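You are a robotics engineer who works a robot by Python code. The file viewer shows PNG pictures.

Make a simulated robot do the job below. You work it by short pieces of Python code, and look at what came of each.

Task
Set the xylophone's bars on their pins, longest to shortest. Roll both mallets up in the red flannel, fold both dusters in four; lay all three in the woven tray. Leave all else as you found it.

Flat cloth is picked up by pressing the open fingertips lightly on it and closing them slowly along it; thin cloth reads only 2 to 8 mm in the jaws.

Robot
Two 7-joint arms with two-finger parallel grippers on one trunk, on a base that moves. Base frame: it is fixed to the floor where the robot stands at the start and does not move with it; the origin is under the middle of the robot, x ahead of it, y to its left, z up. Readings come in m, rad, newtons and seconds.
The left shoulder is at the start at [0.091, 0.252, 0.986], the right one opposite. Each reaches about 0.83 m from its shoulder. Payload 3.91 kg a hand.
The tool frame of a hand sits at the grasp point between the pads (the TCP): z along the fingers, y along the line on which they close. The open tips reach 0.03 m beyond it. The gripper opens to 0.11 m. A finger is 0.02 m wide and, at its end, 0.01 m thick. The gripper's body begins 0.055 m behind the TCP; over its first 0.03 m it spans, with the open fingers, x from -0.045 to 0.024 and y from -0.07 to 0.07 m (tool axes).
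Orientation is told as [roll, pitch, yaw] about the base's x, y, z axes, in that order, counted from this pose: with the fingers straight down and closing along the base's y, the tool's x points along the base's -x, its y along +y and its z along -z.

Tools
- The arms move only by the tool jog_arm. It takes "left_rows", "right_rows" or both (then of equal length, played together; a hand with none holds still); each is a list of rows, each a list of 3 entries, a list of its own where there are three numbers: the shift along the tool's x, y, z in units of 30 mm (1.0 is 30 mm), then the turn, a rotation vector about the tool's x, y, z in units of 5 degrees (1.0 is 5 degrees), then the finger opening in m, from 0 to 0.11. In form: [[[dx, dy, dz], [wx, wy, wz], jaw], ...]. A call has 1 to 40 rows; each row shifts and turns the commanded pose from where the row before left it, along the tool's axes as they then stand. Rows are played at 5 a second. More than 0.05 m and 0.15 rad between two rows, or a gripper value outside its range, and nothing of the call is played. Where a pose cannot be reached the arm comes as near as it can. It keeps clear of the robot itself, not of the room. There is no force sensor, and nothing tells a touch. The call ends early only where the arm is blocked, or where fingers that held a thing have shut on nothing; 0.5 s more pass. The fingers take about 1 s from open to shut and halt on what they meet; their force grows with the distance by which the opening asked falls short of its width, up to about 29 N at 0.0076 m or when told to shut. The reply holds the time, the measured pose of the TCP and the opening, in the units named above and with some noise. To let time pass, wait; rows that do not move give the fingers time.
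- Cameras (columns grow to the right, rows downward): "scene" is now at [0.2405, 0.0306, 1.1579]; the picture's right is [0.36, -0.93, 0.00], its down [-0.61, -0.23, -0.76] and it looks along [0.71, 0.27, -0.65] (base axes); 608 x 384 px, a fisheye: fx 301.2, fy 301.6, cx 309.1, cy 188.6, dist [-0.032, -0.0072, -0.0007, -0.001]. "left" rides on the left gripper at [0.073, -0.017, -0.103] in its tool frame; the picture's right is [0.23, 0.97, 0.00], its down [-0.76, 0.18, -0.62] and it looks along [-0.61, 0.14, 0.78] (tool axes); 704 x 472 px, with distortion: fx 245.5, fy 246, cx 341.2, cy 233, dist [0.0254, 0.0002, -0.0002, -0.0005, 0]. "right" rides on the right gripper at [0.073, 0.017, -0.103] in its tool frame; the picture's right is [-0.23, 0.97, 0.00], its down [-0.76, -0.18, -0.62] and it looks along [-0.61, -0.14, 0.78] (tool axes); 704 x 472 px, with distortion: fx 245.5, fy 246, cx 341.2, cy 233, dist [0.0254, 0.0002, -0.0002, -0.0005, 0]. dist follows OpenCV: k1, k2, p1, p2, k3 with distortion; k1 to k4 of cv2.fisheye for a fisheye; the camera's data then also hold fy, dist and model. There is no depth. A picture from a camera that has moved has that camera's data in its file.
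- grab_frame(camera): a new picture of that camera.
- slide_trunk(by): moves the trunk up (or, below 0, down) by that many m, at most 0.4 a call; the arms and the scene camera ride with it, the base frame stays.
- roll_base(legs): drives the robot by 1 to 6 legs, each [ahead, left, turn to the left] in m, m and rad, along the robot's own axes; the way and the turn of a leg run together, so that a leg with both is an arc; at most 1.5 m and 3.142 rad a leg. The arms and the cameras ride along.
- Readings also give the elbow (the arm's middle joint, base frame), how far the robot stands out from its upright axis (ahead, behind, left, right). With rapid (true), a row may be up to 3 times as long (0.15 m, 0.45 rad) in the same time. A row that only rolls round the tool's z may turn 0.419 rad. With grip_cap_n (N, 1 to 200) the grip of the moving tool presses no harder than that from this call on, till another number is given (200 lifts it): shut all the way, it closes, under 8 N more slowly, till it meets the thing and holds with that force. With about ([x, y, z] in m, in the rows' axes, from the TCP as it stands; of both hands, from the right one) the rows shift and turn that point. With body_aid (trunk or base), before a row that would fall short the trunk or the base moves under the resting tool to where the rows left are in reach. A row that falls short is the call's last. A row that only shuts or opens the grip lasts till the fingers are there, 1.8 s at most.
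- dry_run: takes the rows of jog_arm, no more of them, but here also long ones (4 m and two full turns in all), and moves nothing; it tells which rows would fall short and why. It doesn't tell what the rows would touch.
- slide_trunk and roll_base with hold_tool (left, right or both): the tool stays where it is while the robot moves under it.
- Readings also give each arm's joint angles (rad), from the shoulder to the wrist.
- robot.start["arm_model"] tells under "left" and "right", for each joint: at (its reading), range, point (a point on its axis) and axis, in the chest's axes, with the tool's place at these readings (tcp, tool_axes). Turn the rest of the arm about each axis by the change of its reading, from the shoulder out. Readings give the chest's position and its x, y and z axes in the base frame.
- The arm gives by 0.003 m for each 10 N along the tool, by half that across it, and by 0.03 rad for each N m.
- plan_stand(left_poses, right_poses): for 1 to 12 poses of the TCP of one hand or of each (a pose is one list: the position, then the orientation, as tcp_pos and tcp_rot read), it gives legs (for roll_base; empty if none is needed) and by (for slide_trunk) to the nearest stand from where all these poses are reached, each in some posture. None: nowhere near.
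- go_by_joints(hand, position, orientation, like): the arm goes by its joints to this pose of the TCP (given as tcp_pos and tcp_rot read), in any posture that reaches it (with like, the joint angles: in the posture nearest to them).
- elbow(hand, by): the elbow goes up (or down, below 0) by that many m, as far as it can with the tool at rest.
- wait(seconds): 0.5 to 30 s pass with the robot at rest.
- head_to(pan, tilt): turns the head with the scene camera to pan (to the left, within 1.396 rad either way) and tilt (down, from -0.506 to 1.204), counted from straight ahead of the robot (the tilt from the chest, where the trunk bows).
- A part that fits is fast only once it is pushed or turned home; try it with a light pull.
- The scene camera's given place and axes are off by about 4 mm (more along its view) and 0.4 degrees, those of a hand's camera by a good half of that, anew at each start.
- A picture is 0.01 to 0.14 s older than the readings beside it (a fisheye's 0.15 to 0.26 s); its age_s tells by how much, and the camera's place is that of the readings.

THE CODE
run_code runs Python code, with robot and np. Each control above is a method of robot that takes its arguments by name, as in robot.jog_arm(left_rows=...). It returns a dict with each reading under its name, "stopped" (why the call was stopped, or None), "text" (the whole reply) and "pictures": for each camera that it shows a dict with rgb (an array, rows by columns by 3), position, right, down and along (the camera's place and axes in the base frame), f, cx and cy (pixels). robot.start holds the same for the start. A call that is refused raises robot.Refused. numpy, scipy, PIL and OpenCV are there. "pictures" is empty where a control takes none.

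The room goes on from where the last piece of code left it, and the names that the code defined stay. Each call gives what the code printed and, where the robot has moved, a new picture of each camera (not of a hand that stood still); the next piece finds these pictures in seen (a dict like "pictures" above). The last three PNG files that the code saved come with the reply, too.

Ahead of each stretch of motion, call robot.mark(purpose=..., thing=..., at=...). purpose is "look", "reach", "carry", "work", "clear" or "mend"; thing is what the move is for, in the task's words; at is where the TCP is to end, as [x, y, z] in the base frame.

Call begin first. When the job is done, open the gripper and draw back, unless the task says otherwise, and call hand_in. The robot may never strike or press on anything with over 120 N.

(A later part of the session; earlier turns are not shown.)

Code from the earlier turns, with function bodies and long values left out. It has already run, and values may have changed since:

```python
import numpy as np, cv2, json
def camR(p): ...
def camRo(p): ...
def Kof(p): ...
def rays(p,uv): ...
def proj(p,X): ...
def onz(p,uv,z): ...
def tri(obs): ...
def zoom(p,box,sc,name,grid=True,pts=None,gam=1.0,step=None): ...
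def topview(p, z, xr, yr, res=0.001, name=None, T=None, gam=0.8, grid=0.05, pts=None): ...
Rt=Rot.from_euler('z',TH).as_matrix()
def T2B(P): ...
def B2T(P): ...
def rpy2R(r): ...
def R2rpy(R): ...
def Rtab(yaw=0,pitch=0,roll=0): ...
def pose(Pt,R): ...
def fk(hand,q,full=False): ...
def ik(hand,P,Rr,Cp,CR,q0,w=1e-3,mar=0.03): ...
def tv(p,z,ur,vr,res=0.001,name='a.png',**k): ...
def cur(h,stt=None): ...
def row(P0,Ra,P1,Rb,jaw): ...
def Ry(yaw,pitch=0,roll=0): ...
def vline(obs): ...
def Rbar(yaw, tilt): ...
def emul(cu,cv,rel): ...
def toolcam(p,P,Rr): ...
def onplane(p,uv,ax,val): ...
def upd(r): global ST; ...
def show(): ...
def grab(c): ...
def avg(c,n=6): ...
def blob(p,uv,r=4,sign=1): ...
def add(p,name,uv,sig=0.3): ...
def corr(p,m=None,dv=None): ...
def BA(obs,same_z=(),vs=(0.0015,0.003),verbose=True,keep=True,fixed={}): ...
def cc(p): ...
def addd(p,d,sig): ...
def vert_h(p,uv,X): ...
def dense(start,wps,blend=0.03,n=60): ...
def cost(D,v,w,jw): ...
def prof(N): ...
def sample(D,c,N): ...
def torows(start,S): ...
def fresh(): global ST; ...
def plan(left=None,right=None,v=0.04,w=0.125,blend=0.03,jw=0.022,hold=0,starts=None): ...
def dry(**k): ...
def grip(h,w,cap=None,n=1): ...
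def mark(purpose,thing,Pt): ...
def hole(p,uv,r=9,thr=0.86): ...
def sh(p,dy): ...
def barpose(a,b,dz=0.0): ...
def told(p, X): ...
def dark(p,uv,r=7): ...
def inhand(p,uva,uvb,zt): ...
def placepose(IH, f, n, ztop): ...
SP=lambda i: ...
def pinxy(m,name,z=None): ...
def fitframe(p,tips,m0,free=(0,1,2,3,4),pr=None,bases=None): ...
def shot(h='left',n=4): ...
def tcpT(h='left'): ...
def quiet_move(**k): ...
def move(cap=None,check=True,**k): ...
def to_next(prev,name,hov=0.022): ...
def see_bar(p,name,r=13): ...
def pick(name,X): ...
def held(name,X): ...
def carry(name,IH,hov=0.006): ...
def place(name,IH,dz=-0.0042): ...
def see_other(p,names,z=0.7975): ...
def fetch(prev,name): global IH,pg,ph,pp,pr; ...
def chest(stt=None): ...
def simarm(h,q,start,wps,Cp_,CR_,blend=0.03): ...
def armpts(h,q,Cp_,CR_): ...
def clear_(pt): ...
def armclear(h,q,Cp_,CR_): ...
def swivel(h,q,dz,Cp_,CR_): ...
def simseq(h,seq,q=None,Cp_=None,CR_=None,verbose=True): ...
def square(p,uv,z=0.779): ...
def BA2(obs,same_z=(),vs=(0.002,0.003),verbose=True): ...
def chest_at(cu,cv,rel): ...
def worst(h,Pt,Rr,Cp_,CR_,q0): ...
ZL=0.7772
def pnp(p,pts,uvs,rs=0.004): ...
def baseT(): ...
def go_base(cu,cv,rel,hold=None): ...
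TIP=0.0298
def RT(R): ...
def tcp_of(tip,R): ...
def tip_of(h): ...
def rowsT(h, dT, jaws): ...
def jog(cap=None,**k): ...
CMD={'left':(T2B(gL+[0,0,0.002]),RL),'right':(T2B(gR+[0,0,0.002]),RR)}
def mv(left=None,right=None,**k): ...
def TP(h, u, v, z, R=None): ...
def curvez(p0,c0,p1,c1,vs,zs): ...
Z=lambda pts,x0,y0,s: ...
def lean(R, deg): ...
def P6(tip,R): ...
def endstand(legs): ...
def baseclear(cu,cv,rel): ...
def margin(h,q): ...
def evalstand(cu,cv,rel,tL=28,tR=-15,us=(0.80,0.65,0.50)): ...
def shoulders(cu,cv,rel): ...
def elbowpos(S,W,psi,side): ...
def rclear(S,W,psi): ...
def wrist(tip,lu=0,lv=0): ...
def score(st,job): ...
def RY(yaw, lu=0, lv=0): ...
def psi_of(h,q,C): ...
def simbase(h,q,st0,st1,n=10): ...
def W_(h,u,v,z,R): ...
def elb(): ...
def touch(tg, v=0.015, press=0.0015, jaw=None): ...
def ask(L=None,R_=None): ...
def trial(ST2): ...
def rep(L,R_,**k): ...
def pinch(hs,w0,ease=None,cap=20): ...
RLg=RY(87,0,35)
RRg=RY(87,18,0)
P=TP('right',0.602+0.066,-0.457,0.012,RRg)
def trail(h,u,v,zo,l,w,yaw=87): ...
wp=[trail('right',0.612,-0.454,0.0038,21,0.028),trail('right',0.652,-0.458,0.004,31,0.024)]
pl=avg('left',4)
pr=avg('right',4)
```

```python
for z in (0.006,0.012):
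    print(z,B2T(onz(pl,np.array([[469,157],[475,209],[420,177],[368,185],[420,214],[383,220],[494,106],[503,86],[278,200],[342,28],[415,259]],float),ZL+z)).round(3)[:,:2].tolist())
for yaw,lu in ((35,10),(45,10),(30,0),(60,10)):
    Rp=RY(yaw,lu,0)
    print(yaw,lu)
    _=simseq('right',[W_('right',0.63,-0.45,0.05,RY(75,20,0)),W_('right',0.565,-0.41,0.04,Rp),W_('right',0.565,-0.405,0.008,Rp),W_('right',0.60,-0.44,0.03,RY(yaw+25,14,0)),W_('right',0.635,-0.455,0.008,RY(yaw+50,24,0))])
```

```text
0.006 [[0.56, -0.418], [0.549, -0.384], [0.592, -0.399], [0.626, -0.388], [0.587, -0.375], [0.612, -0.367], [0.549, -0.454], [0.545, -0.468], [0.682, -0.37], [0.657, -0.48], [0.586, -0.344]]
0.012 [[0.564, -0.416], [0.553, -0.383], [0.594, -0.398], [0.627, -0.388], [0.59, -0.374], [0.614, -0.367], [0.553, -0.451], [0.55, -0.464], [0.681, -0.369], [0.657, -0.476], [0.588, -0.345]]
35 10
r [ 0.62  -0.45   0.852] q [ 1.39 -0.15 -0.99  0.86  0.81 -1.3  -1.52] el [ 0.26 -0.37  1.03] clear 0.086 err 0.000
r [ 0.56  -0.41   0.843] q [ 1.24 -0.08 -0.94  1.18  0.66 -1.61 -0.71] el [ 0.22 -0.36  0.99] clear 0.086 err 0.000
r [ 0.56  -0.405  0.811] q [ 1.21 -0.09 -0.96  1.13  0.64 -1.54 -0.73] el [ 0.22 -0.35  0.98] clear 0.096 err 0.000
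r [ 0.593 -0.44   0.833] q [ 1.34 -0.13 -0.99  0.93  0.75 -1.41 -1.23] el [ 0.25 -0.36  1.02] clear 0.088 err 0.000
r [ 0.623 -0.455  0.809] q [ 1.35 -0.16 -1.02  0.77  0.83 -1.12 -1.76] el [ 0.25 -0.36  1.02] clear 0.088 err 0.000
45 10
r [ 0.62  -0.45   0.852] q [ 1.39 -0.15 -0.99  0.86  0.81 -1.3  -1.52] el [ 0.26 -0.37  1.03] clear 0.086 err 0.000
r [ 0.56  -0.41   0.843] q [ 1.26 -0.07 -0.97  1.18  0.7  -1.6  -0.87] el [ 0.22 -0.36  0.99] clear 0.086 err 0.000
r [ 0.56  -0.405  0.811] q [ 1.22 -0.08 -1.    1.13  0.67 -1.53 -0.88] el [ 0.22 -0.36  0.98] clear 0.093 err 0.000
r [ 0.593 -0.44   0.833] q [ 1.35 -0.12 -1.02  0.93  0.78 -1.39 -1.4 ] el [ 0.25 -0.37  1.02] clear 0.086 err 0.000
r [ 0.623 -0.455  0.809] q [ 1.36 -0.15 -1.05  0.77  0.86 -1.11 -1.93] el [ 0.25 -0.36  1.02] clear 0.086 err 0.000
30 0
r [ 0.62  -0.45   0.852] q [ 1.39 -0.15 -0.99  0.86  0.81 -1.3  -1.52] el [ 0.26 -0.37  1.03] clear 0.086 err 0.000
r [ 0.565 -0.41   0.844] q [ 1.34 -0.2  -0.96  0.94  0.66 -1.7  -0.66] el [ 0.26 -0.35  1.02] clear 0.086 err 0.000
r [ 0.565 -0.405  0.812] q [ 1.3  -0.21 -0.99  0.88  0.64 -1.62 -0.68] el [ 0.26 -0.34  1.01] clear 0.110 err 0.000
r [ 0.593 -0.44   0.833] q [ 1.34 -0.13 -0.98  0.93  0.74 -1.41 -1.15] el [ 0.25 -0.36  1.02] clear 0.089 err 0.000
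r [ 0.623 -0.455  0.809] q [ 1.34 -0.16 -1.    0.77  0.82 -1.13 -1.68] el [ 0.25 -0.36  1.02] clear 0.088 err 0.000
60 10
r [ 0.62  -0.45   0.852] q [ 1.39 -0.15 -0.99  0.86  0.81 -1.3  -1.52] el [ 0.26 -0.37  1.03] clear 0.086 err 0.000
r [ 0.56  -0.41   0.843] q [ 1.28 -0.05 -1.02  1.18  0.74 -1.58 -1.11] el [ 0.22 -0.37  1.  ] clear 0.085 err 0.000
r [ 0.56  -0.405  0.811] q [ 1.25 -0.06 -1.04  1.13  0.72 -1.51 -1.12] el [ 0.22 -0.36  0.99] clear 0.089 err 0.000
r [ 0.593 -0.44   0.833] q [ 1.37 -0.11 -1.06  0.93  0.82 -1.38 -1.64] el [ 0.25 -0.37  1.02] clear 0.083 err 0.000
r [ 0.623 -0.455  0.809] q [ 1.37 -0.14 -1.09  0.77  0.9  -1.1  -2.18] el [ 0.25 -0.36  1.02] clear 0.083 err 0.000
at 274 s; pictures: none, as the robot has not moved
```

```python
Rp=RY(24,6,0)
wp=[(TP('right',0.645,-0.456,0.045,RY(78,26,0)),RY(78,26,0),0.024),(TP('right',0.57,-0.412,0.042,RY(32,8,0)),RY(32,8,0),0.024),(TP('right',0.562,-0.401,0.024,Rp),Rp,0.024)]
_=dry(right=wp,v=0.08)
mark('reach','teal duster',wp[-1][0])
r=mv(right=wp,v=0.08)
show()
pl=avg('left',4); pr=avg('right',4)
_=zoom(pl,(260,0,580,280),3,'a.png',gam=0.6)
_=zoom(pr,(200,90,500,290),4,'b.png',gam=0.6)
```

```text
12 rows: every row is in reach
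left T [ 0.6444 -0.3616  0.8188] rpy [-2.  35.3 86.6] w 0.0022 q [1.433, 0.768, -1.557, 1.798, -2.426, 0.826, 0.689] el [0.7701 0.0162 1.06  ]
right T [ 0.5589 -0.401   0.8275] rpy [-2.6 -5.5 24.2] w 0.0243 q [1.237, -0.126, -0.953, 1.112, 0.63, -1.637, -0.527] el [ 0.2361 -0.3503  0.9881]
base [0.2352 0.0118] -1.017 chest [0.2421, 0.0594, 1.1944] t 277.1
at 277 s; pictures: scene, right, a.png, b.png
```

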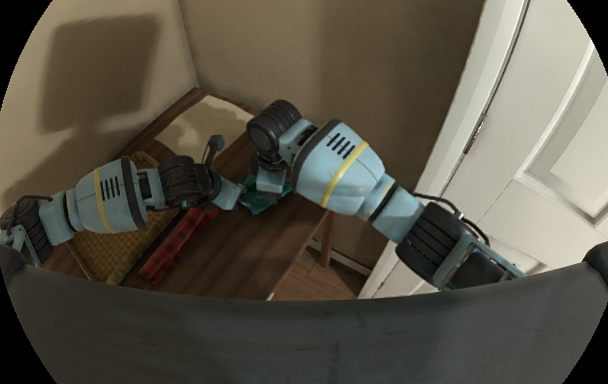

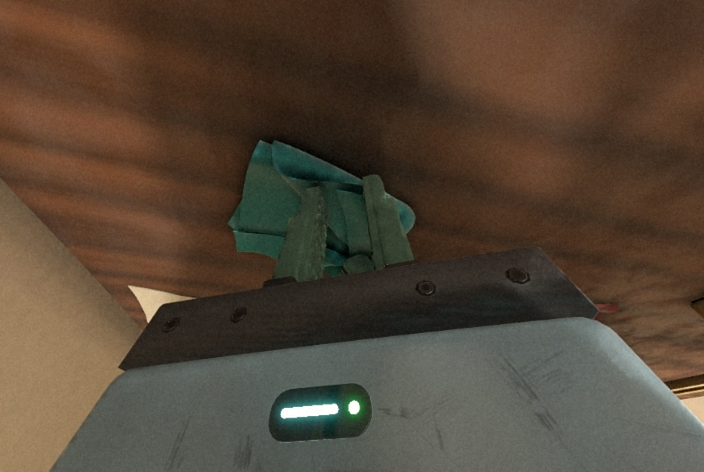

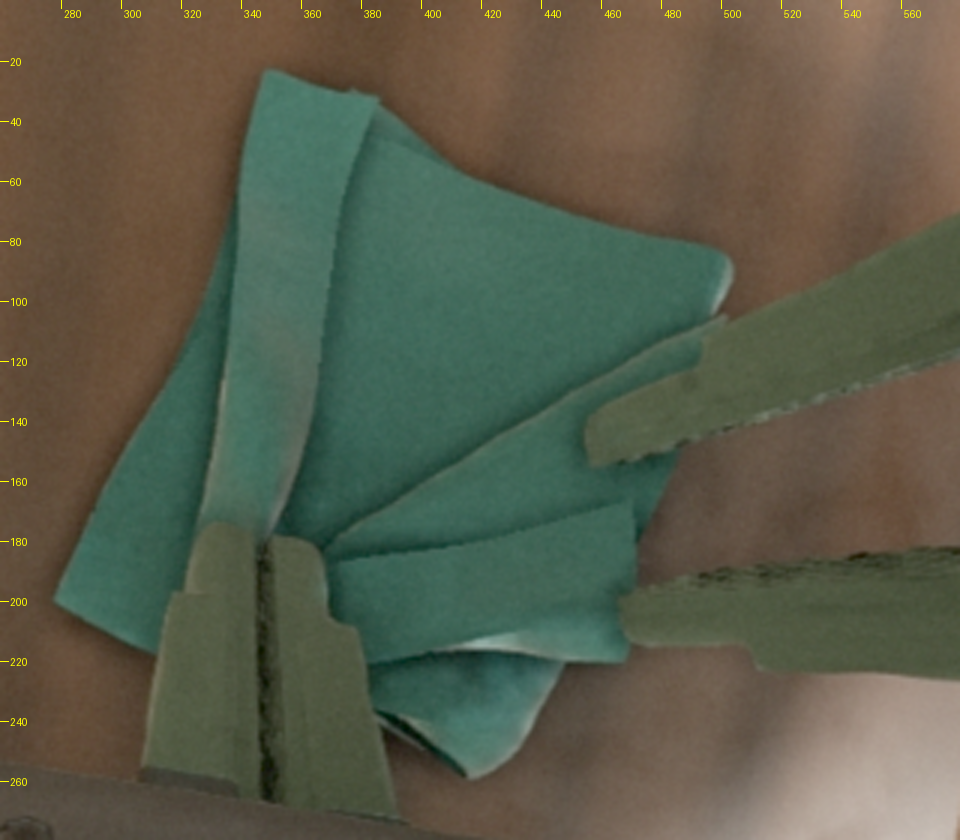

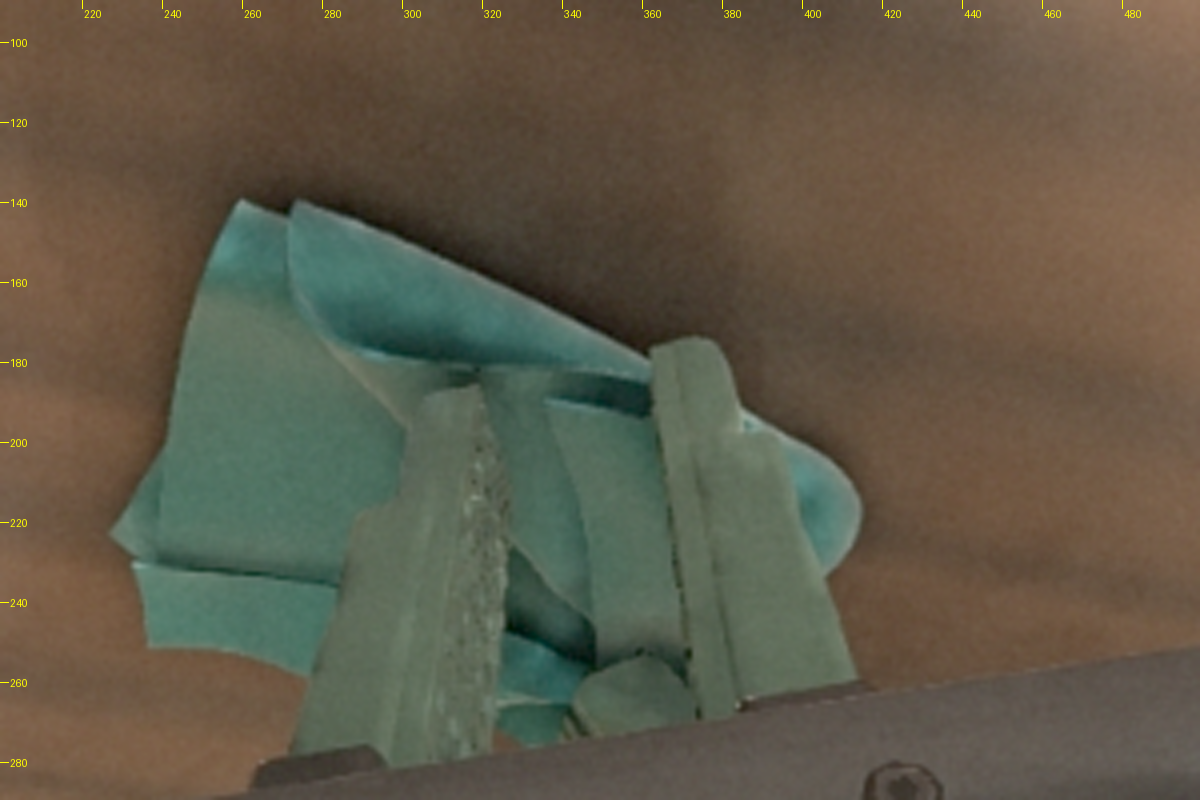

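```python
def shiftp(p,dT):
    q=dict(p); q['position']=p['position']+Rt@np.array(dT); return q
prs=shiftp(pr,[0.006,0.004,0.004])
for nm,a,b in (('flap corner',(470,167),(336,189)),('hem corner',(386,32),(233,230)),('L2 corner',(377,29),(227,222)),('hem fold',(348,22),(237,251))):
    o=tri([(pl,a),(prs,b)]); print(nm,o if not isinstance(o,np.ndarray) else B2T(o), B2T(o[0]) if isinstance(o,tuple) else '')
P,R=cur('right')
pts=[P+R@np.array([sx*0.01,sy*0.012,TIP]) for sx in(-1,1) for sy in(-1,1)]
print(B2T(np.array(pts)).round(4))
print(proj(pl,np.array(pts)+Rt@np.array([0.006,0.004,0.004])).round(1),proj(pr,np.array(pts)).round(1))
_=zoom(pl,(400,120,520,240),8,'a.png',gam=0.6)
_=zoom(pr,(290,160,410,280),8,'b.png',gam=0.6)
```

```text
flap corner (array([ 0.6614, -0.2179,  0.7995]), [array([0.1, 5.1]), array([-4.9,  0.7])]) [ 0.5675 -0.4036  0.7995]
hem corner (array([ 0.7427, -0.2679,  0.789 ]), [array([-0.6,  7.5]), array([-4.4,  1.8])]) [ 0.6304 -0.4755  0.789 ]
L2 corner (array([ 0.7493, -0.2754,  0.7773]), [array([-0.4,  7.3]), array([-4.4,  1.8])]) [ 0.6345 -0.4846  0.7773]
hem fold (array([ 0.7647, -0.2599,  0.7908]), [array([-0. ,  8.3]), array([-4.2,  2. ])]) [ 0.6538 -0.4743  0.7908]
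[[ 0.576  -0.4079  0.7994]
 [ 0.5662 -0.386   0.7983]
 [ 0.5578 -0.4161  0.7975]
 [ 0.5481 -0.3942  0.7964]]
[[451.5 166.4]
 [459.2 205.7]
 [480.3 158.5]
 [487.3 197.1]] [[326.8 211.5]
 [363.5 204.2]
 [317.9 184. ]
 [357.6 175.5]]
at 277 s; pictures: a.png, b.png
```

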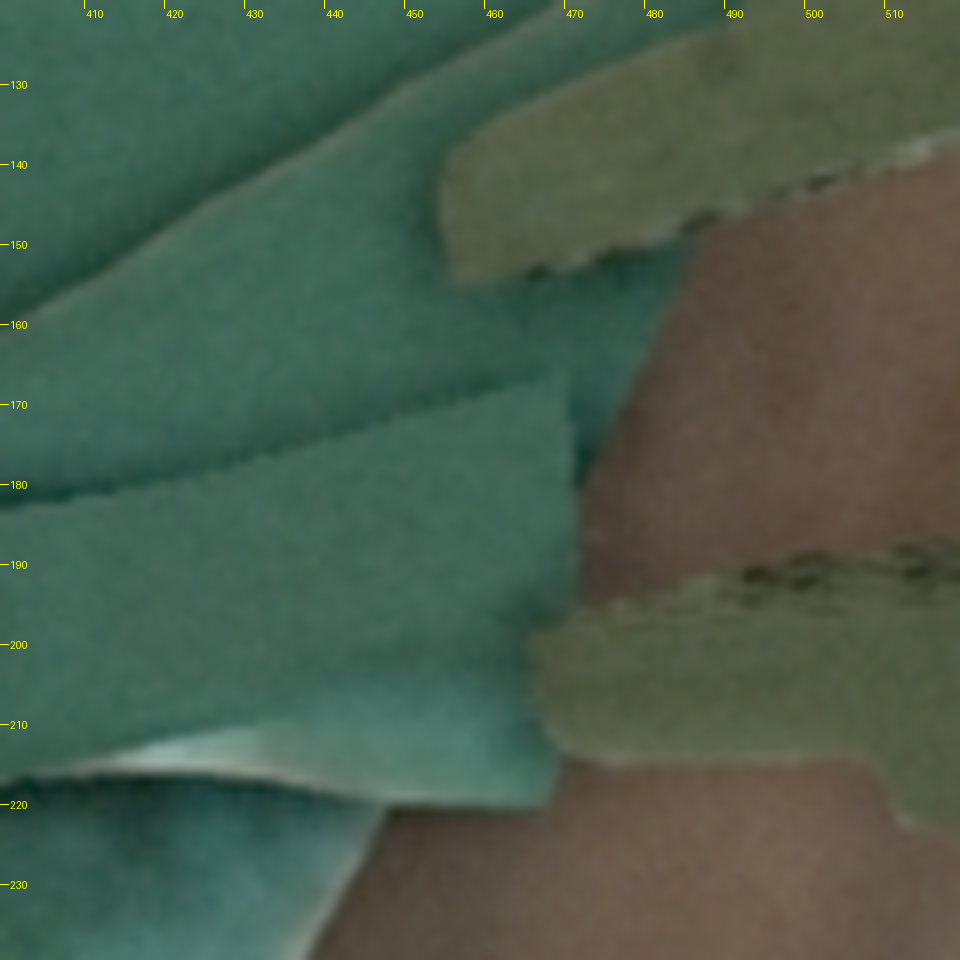

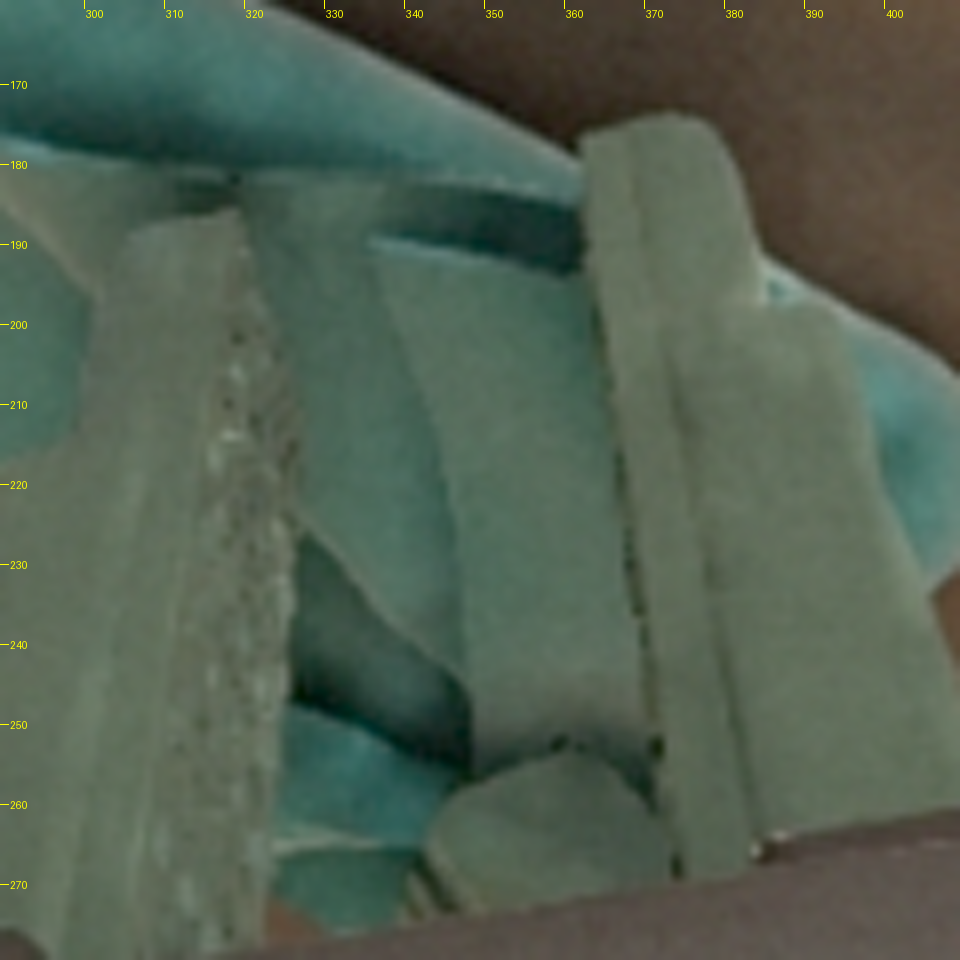

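```python
E=B2T(onz(pl,np.array([[470,167],[420,180],[468,220],[425,217],[457,155],[466,198]],float),ZL+0.023))[:,:2]; print(E.round(4))
d=E[1]-E[0]; d/=np.linalg.norm(d); n=np.array([-d[1],d[0]]); yaw=np.degrees(np.arctan2(d[1],d[0])); print('yaw',yaw)
off=(E[4]+E[5])/2-np.array([0.5711,-0.397]); print('left-right offset',off)
c=E[0]+d*0.011+n*0.017-off; print(c)
Rp=RY(yaw,4,0)
wp=[(TP('right',0.562,-0.401,0.031,Rp),Rp,0.021),(TP('right',c[0],c[1],0.031,Rp),Rp,0.021),(TP('right',c[0],c[1],0.012,Rp),Rp,0.021)]
_=dry(right=wp,v=0.03)
```

```text
[[ 0.5685 -0.4064]
 [ 0.5984 -0.3937]
 [ 0.5638 -0.3745]
 [ 0.5915 -0.3722]
 [ 0.5781 -0.4121]
 [ 0.5675 -0.3876]]
yaw 23.108648243831652
left-right offset [ 0.0017 -0.0028]
[ 0.5703 -0.3836]
3 rows: every row is in reach
at 277 s; pictures: scene
```

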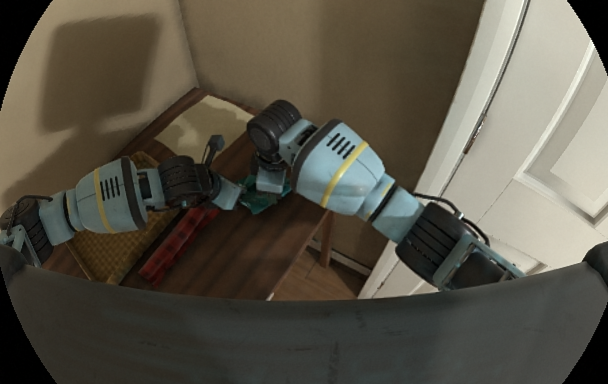

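```python
c=E[0]+d*0.009+n*0.0155-off; print(c)
wp=[(TP('right',0.564,-0.398,0.031,Rp),Rp,0.019),(TP('right',c[0],c[1],0.030,Rp),Rp,0.019),(TP('right',c[0],c[1],0.010,Rp),Rp,0.019)]
mark('reach','teal duster',wp[-1][0])
r=mv(right=wp,v=0.025,blend=0.002)
show(); print('lag',cur('right')[0][2]-CMD['right'][0][2])
pl=avg('left',4); pr=avg('right',4)
_=zoom(pl,(360,100,520,270),6,'a.png',gam=0.6)
_=zoom(pr,(240,110,440,280),5,'b.png',gam=0.6)
```

```text
[ 0.569  -0.3858]
left T [ 0.6443 -0.3616  0.8189] rpy [-2.  35.3 86.6] w 0.0022 q [1.433, 0.768, -1.557, 1.798, -2.426, 0.826, 0.689] el [0.7701 0.0162 1.06  ]
right T [ 0.5669 -0.3861  0.8139] rpy [-1.4 -4.  23.2] w 0.0173 q [1.236, -0.178, -0.969, 1.033, 0.614, -1.623, -0.508] el [ 0.2483 -0.3372  0.9901]
base [0.2352 0.0118] -1.017 chest [0.242, 0.0594, 1.1945] t 278.3
lag 0.00010881923285732675
at 278 s; pictures: scene, right, a.png, b.png
```

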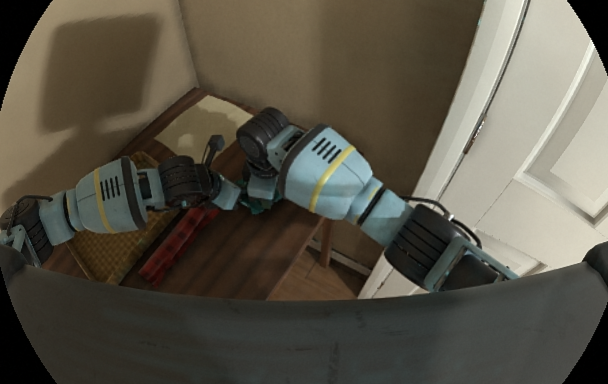

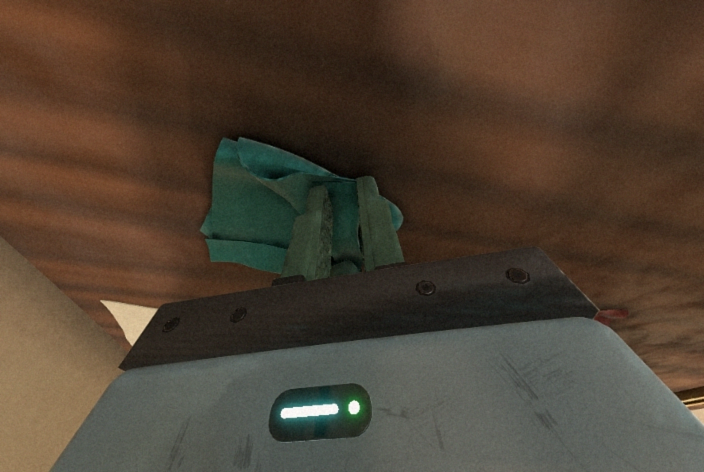

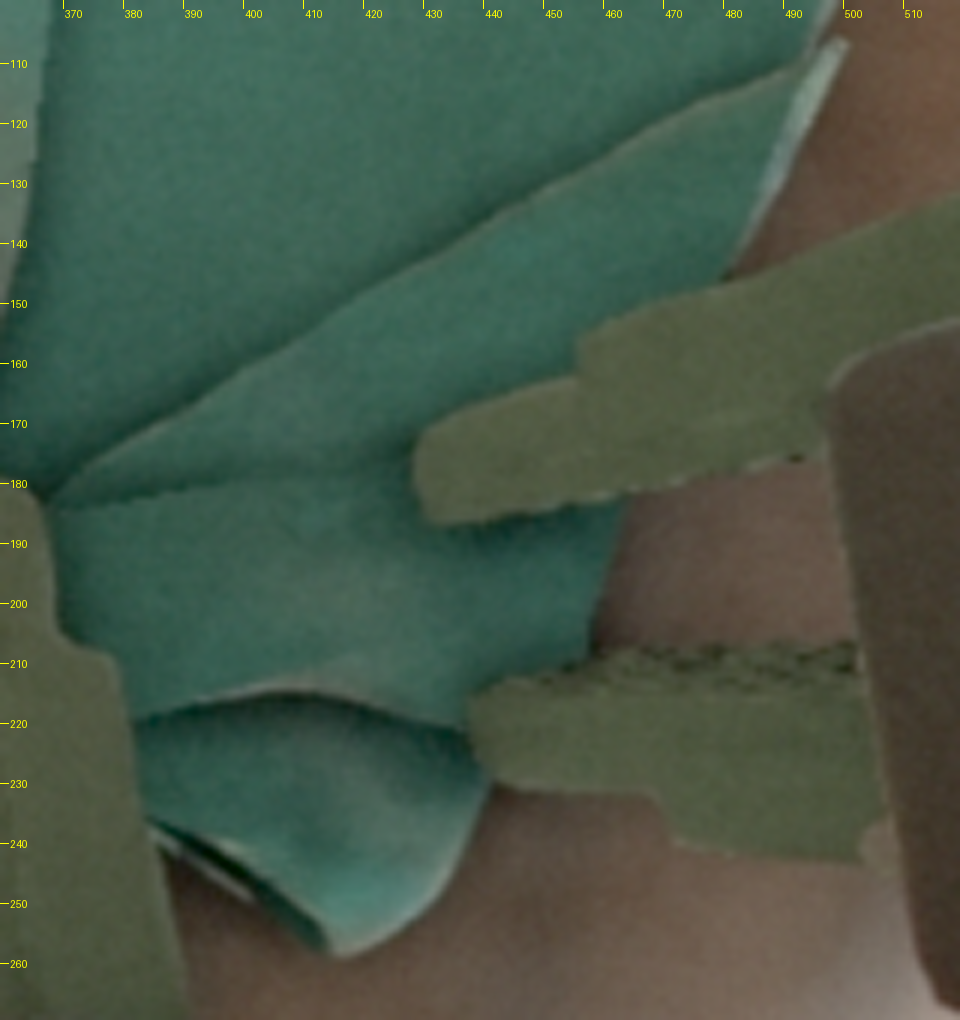

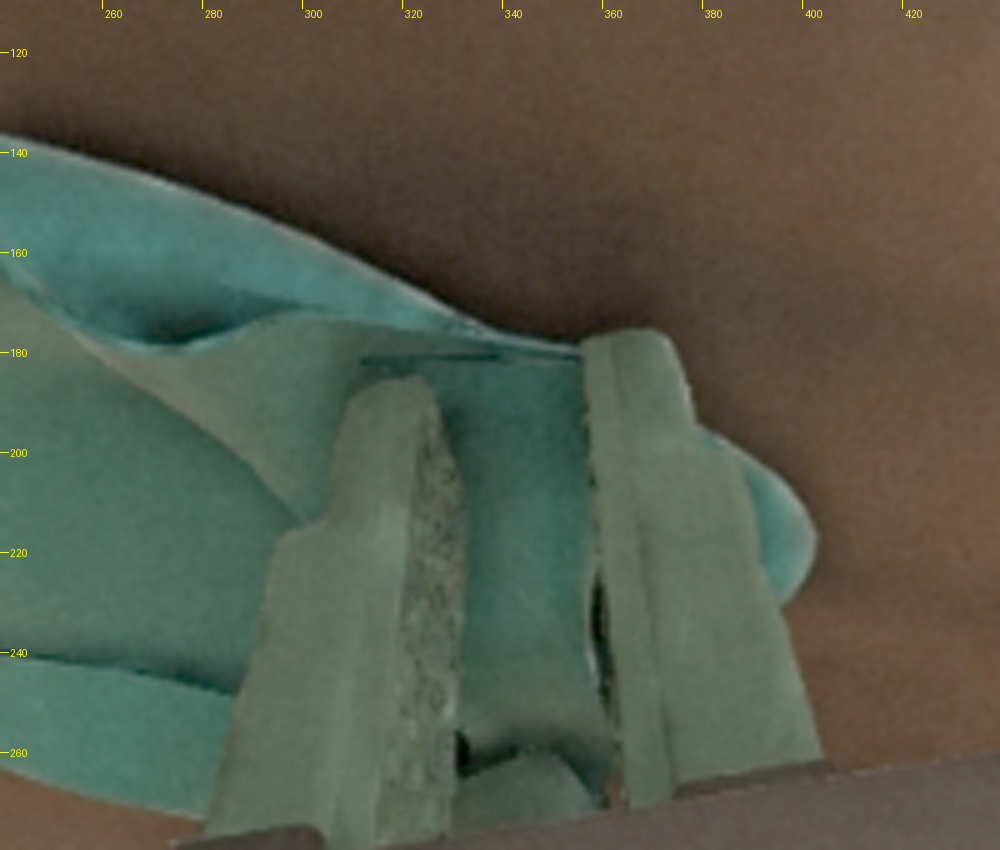

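```python
mark('work','teal duster',TP('right',c[0],c[1],0.005,Rp))
lag=touch({'right':(c[0],c[1],0.005,Rp)},v=0.012)
if lag['right']<0.0008:
    lag=touch({'right':(c[0],c[1],0.003,Rp)},v=0.012)
w=pinch(['right'],0.018)
show()
pl=avg('left',4); pr=avg('right',4)
_=zoom(pl,(360,100,520,270),6,'a.png',gam=0.6)
_=zoom(pr,(240,110,440,280),5,'b.png',gam=0.6)
```

```text
lag {'right': np.float64(0.6)}
lag {'right': np.float64(0.8)}
widths {'right': 0.0}
left T [ 0.6442 -0.3615  0.8189] rpy [-2.  35.3 86.6] w 0.0022 q [1.433, 0.768, -1.557, 1.798, -2.426, 0.826, 0.689] el [0.7701 0.0162 1.06  ]
right T [ 0.5671 -0.3855  0.8077] rpy [-1.6 -3.8 23.3] w 0.0 q [1.23, -0.182, -0.976, 1.019, 0.607, -1.607, -0.511] el [ 0.2487 -0.3364  0.9889]
base [0.2352 0.0118] -1.017 chest [0.2418, 0.0594, 1.1945] t 280.7
at 281 s; pictures: scene, right, a.png, b.png
```

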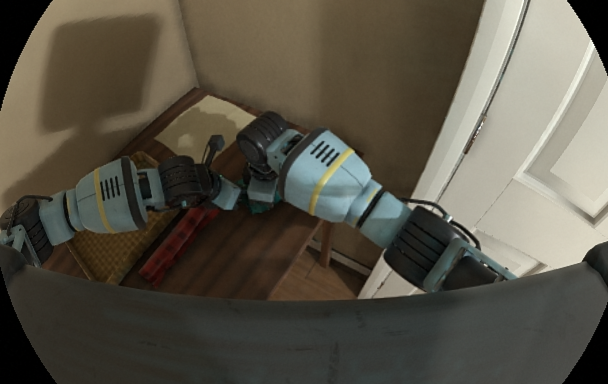

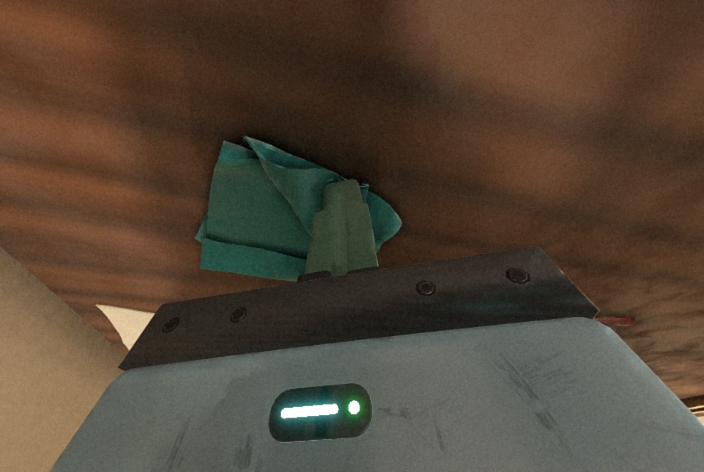

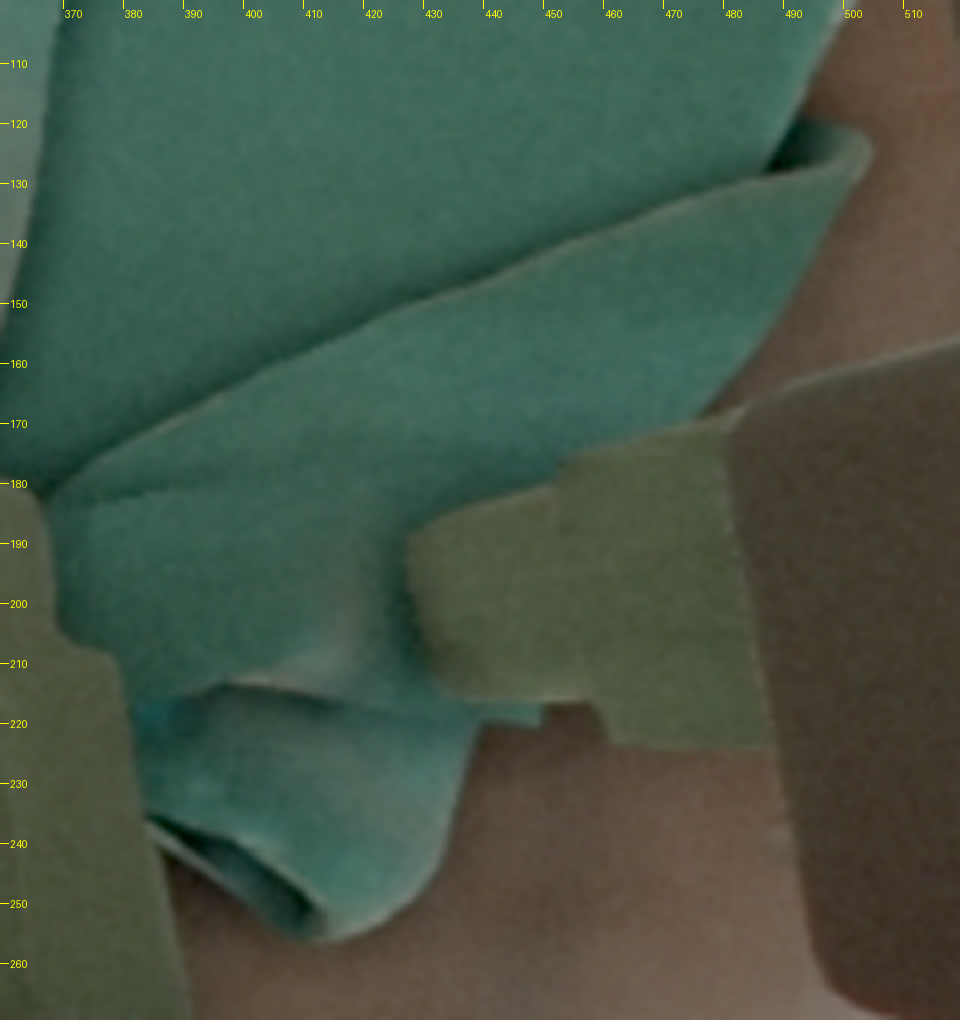

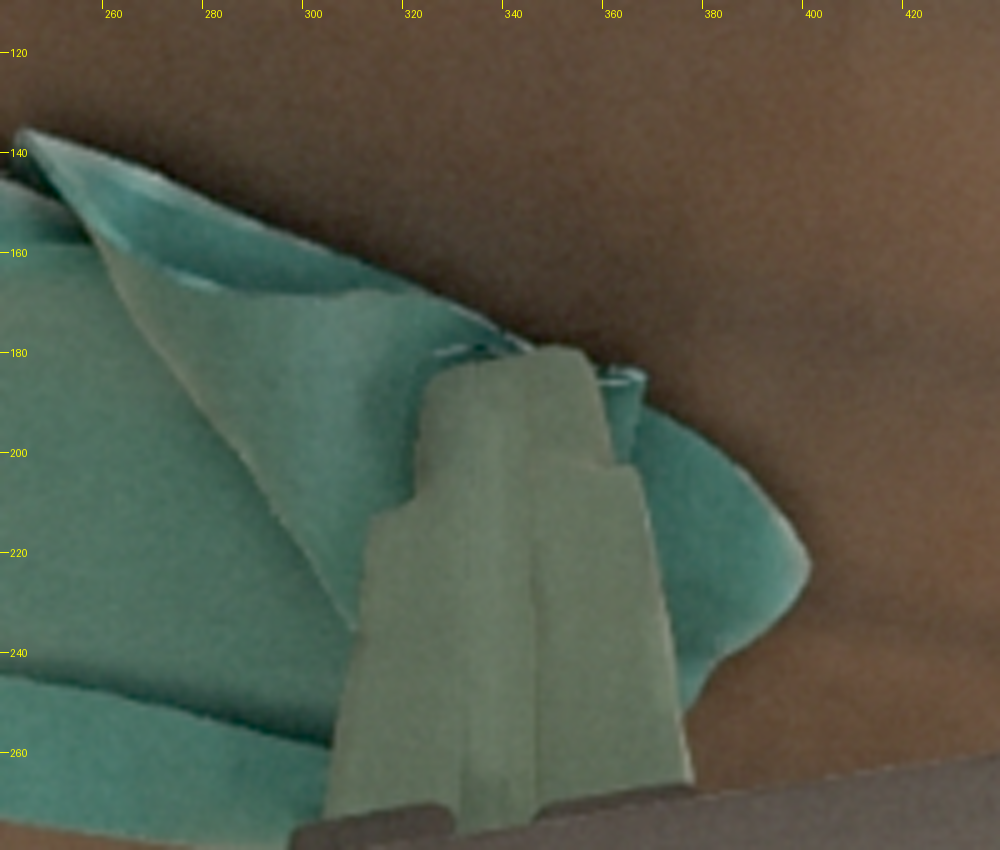

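```python
R1=RY(36,6,0); R2=RY(50,9,0)
wp=[(TP('right',0.573,-0.403,0.0055,R1),R1,0.0),(TP('right',0.584,-0.421,0.0055,R2),R2,0.0)]
mark('mend','teal duster',wp[-1][0])
r=mv(right=wp,v=0.03)
show(); print('lag',cur('right')[0][2]-CMD['right'][0][2])
pl=avg('left',4); pr=avg('right',4)
_=zoom(pl,(260,0,540,280),4,'a.png',gam=0.6)
_=zoom(pr,(220,100,480,280),4,'b.png',gam=0.6)
```

```text
left T [ 0.6444 -0.3617  0.8189] rpy [-2.  35.3 86.6] w 0.0022 q [1.433, 0.768, -1.557, 1.798, -2.426, 0.826, 0.689] el [0.7701 0.0162 1.06  ]
right T [ 0.5796 -0.4216  0.8092] rpy [-7.  -5.8 50.1] w 0.0 q [1.302, -0.15, -1.005, 0.927, 0.705, -1.463, -1.03] el [ 0.2488 -0.3533  1.0052]
base [0.2352 0.0118] -1.017 chest [0.242, 0.0593, 1.1944] t 282.3
lag 0.00020311538086503766
at 282 s; pictures: scene, right, a.png, b.png
```

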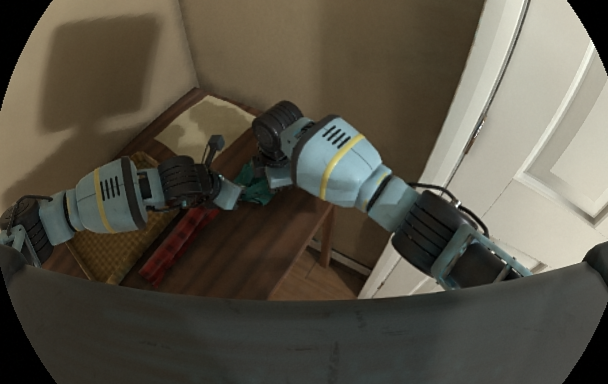

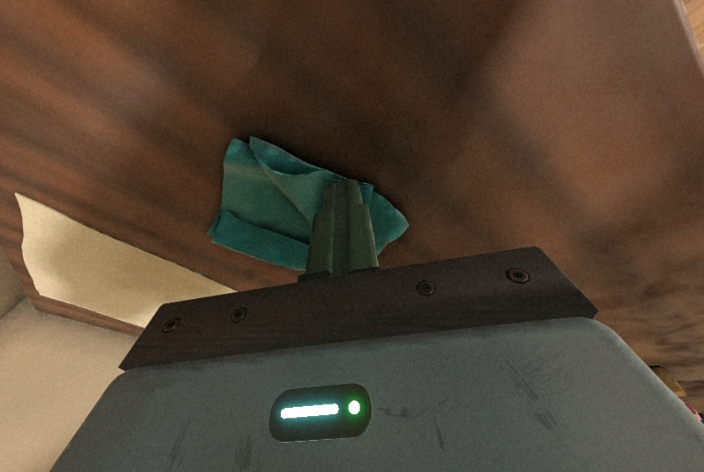

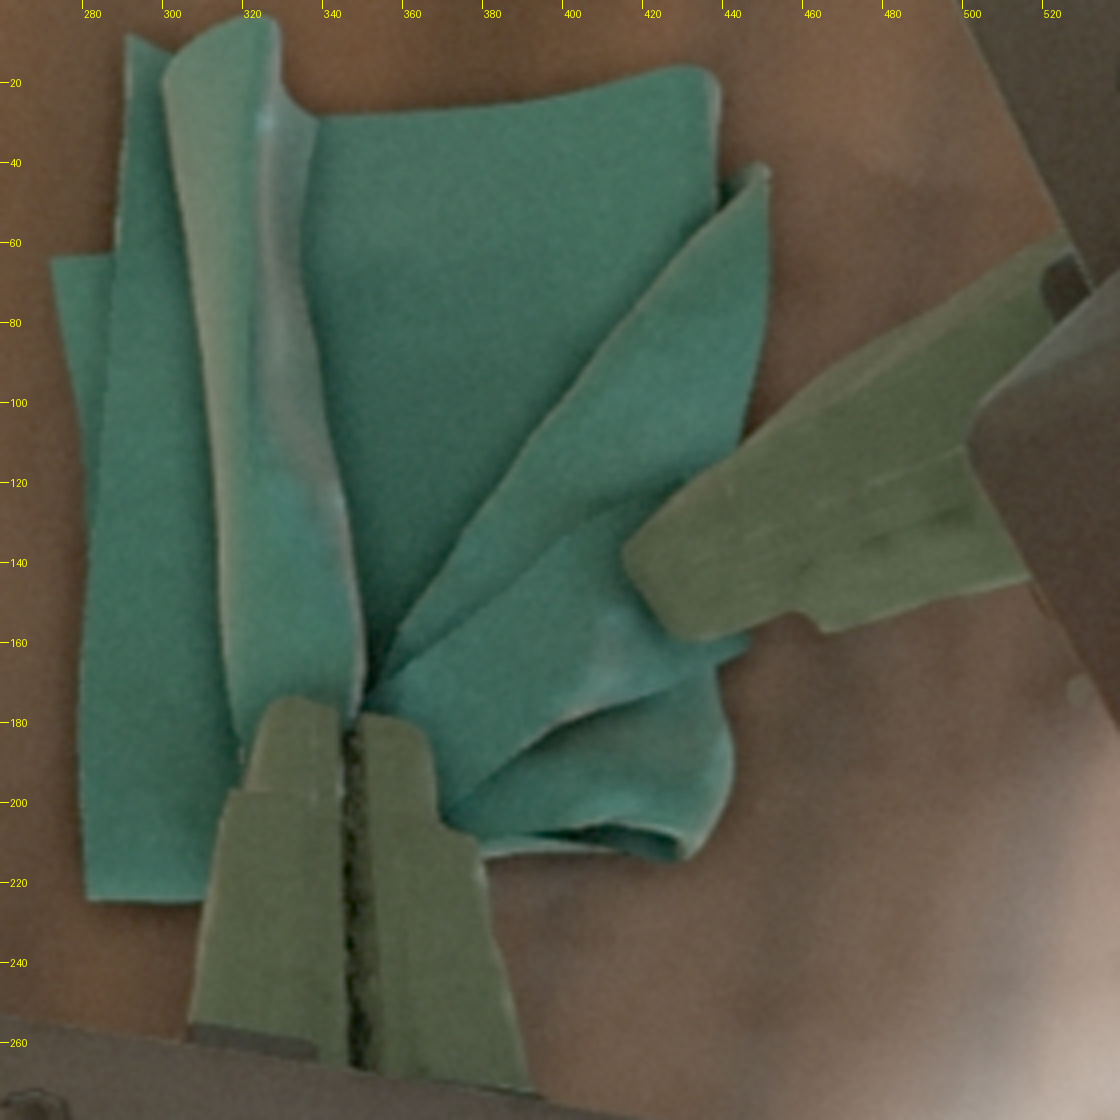

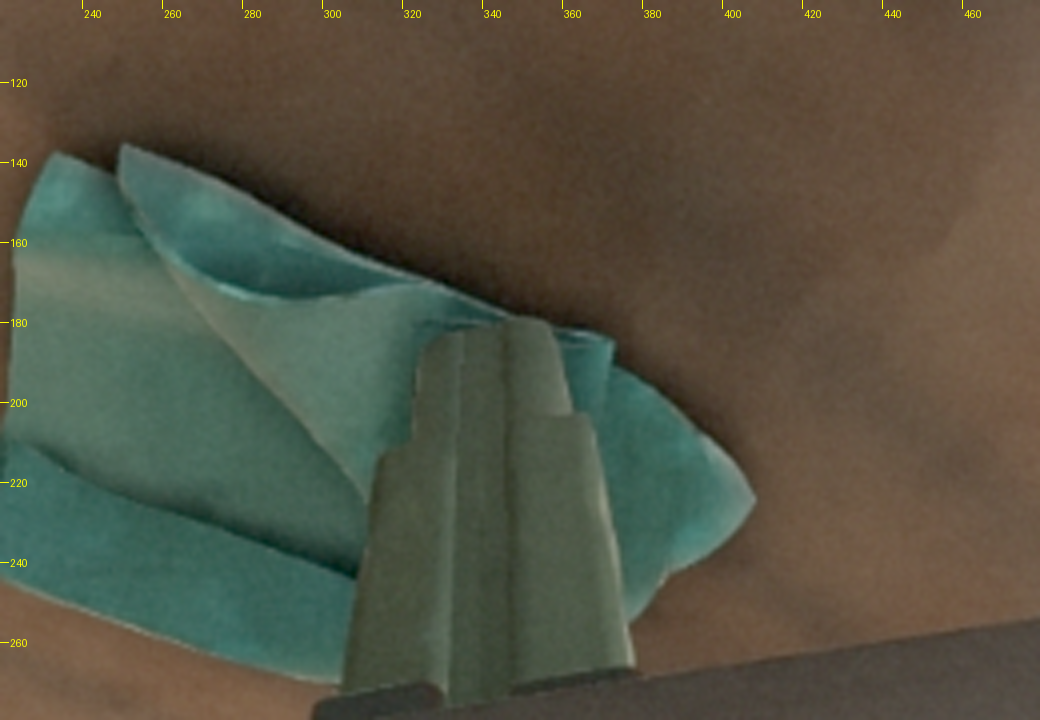

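```python
P=TP('left',0.645-0.017,-0.382,0.014,RLg)
mark('work','teal duster',P)
r=mv(left=[(P,RLg,0.034)],v=0.025)
show()
pl=avg('left',4); ps=avg('scene',4)
_=zoom(pl,(230,0,510,280),4,'a.png',gam=0.6)
_=tv(pl,ZL+0.006,(0.52,0.73),(-0.54,-0.33),res=0.00025,name='b.png')
```

```text
left T [ 0.627  -0.3648  0.8193] rpy [-2.1 35.3 86.1] w 0.0339 q [1.421, 0.738, -1.55, 1.813, -2.456, 0.857, 0.716] el [0.7659 0.0094 1.0548]
right T [ 0.5797 -0.4213  0.809 ] rpy [-7.  -5.8 50.1] w 0.0 q [1.3, -0.15, -1.005, 0.927, 0.705, -1.463, -1.028] el [ 0.2488 -0.3533  1.0052]
base [0.2352 0.0118] -1.017 chest [0.242, 0.0593, 1.1944] t 283.6
at 284 s; pictures: scene, left, a.png, b.png
```

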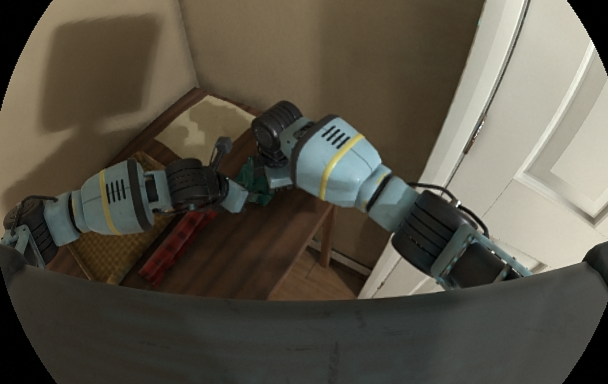

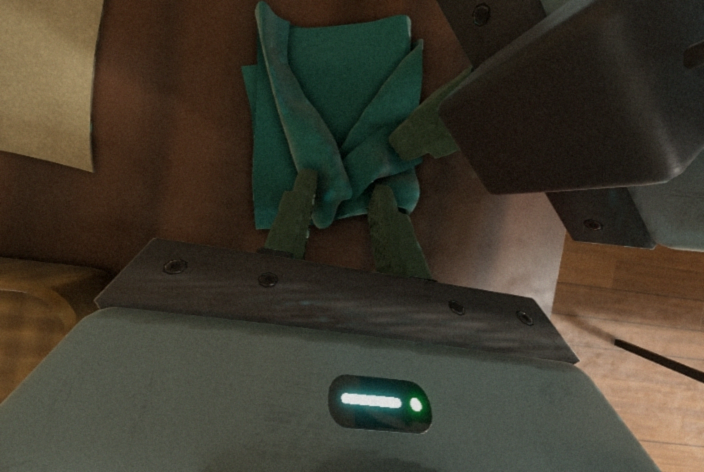

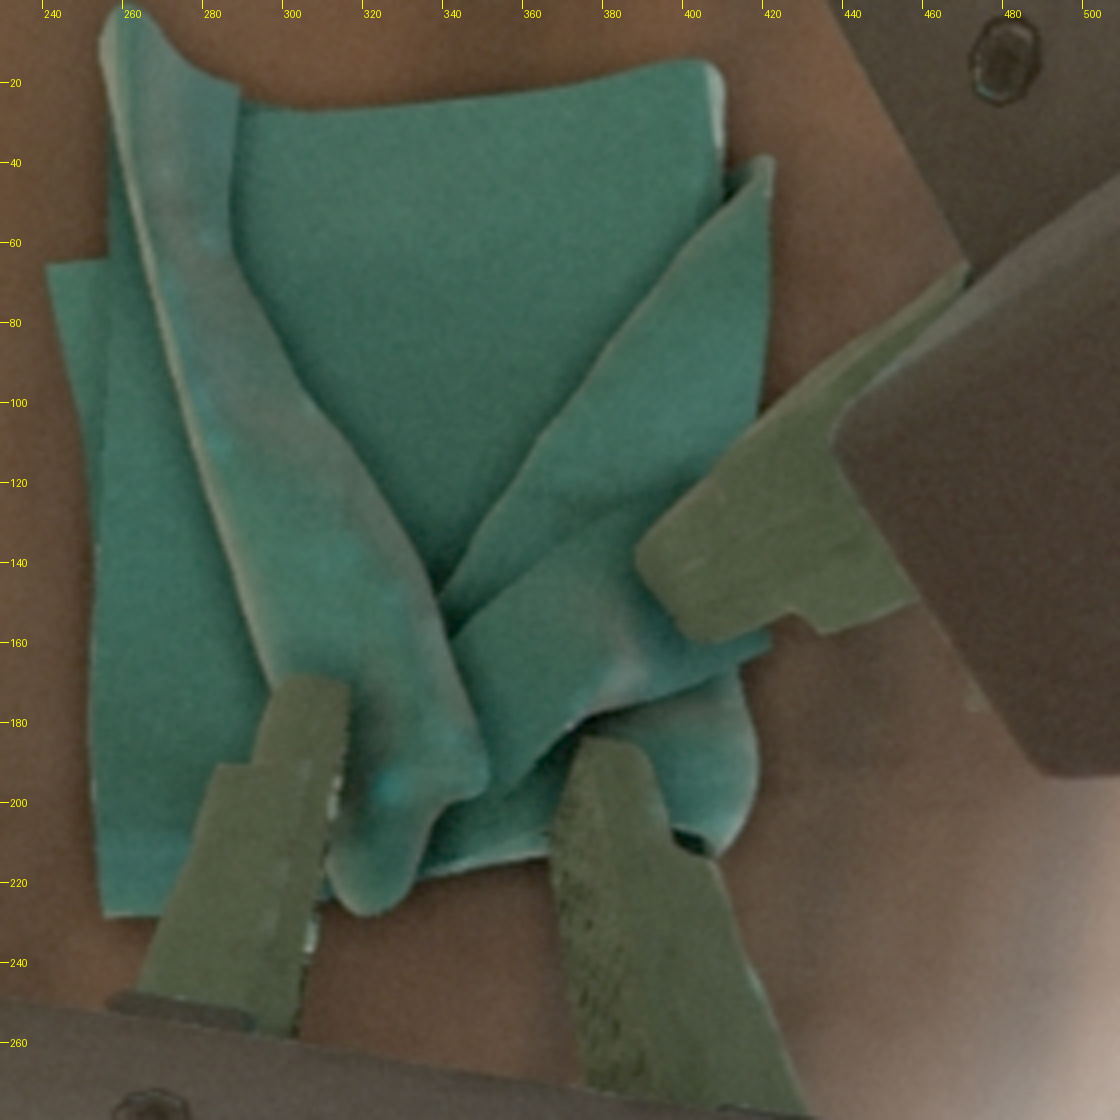

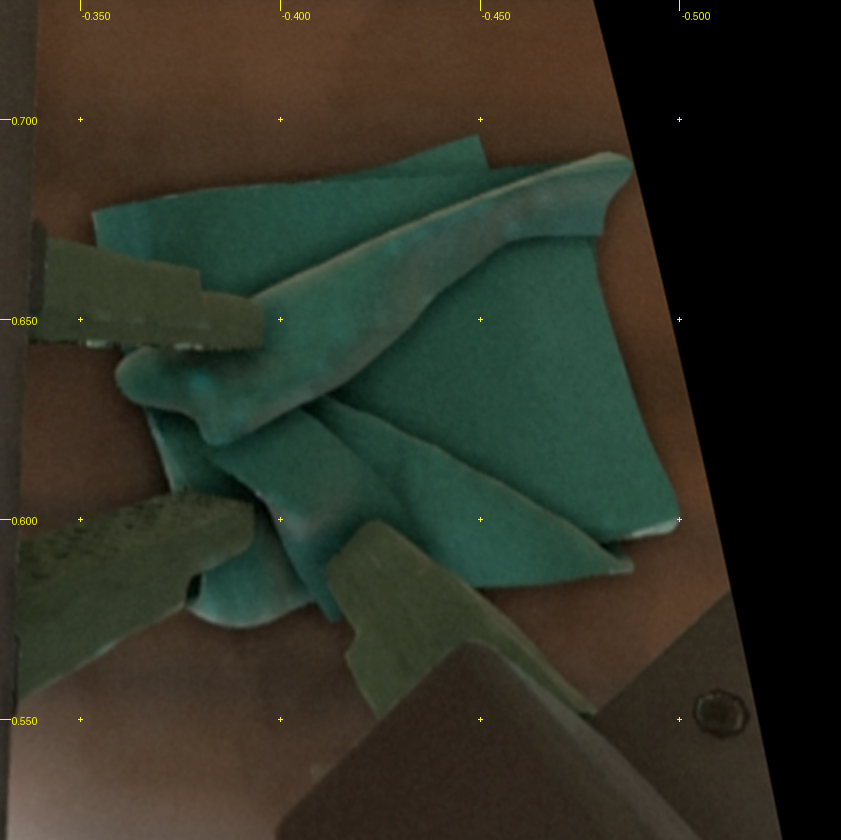

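```python
wp=[(TP('left',0.635,-0.389,0.0095,RLg),RLg,0.034),(TP('left',0.665,-0.392,0.009,RLg),RLg,0.034),(TP('left',0.700,-0.390,0.008,RLg),RLg,0.034)]
mark('work','teal duster',wp[-1][0])
r=mv(left=wp,v=0.035)
show()
pl=avg('left',4); ps=avg('scene',4)
_=zoom(pl,(290,0,600,280),3,'a.png',gam=0.6)
_=tv(pl,ZL+0.006,(0.52,0.73),(-0.54,-0.33),res=0.00025,name='b.png')
```

```text
left T [ 0.6996 -0.3728  0.8133] rpy [-2.  35.3 86.1] w 0.0339 q [1.459, 0.787, -1.553, 1.639, -2.251, 0.71, 0.475] el [0.7754 0.0196 1.0681]
right T [ 0.5796 -0.4214  0.8089] rpy [-7.  -5.8 50.1] w 0.0 q [1.3, -0.15, -1.005, 0.927, 0.705, -1.463, -1.028] el [ 0.2488 -0.3533  1.0052]
base [0.2352 0.0118] -1.017 chest [0.242, 0.0593, 1.1944] t 285.1
at 285 s; pictures: scene, left, a.png, b.png
```

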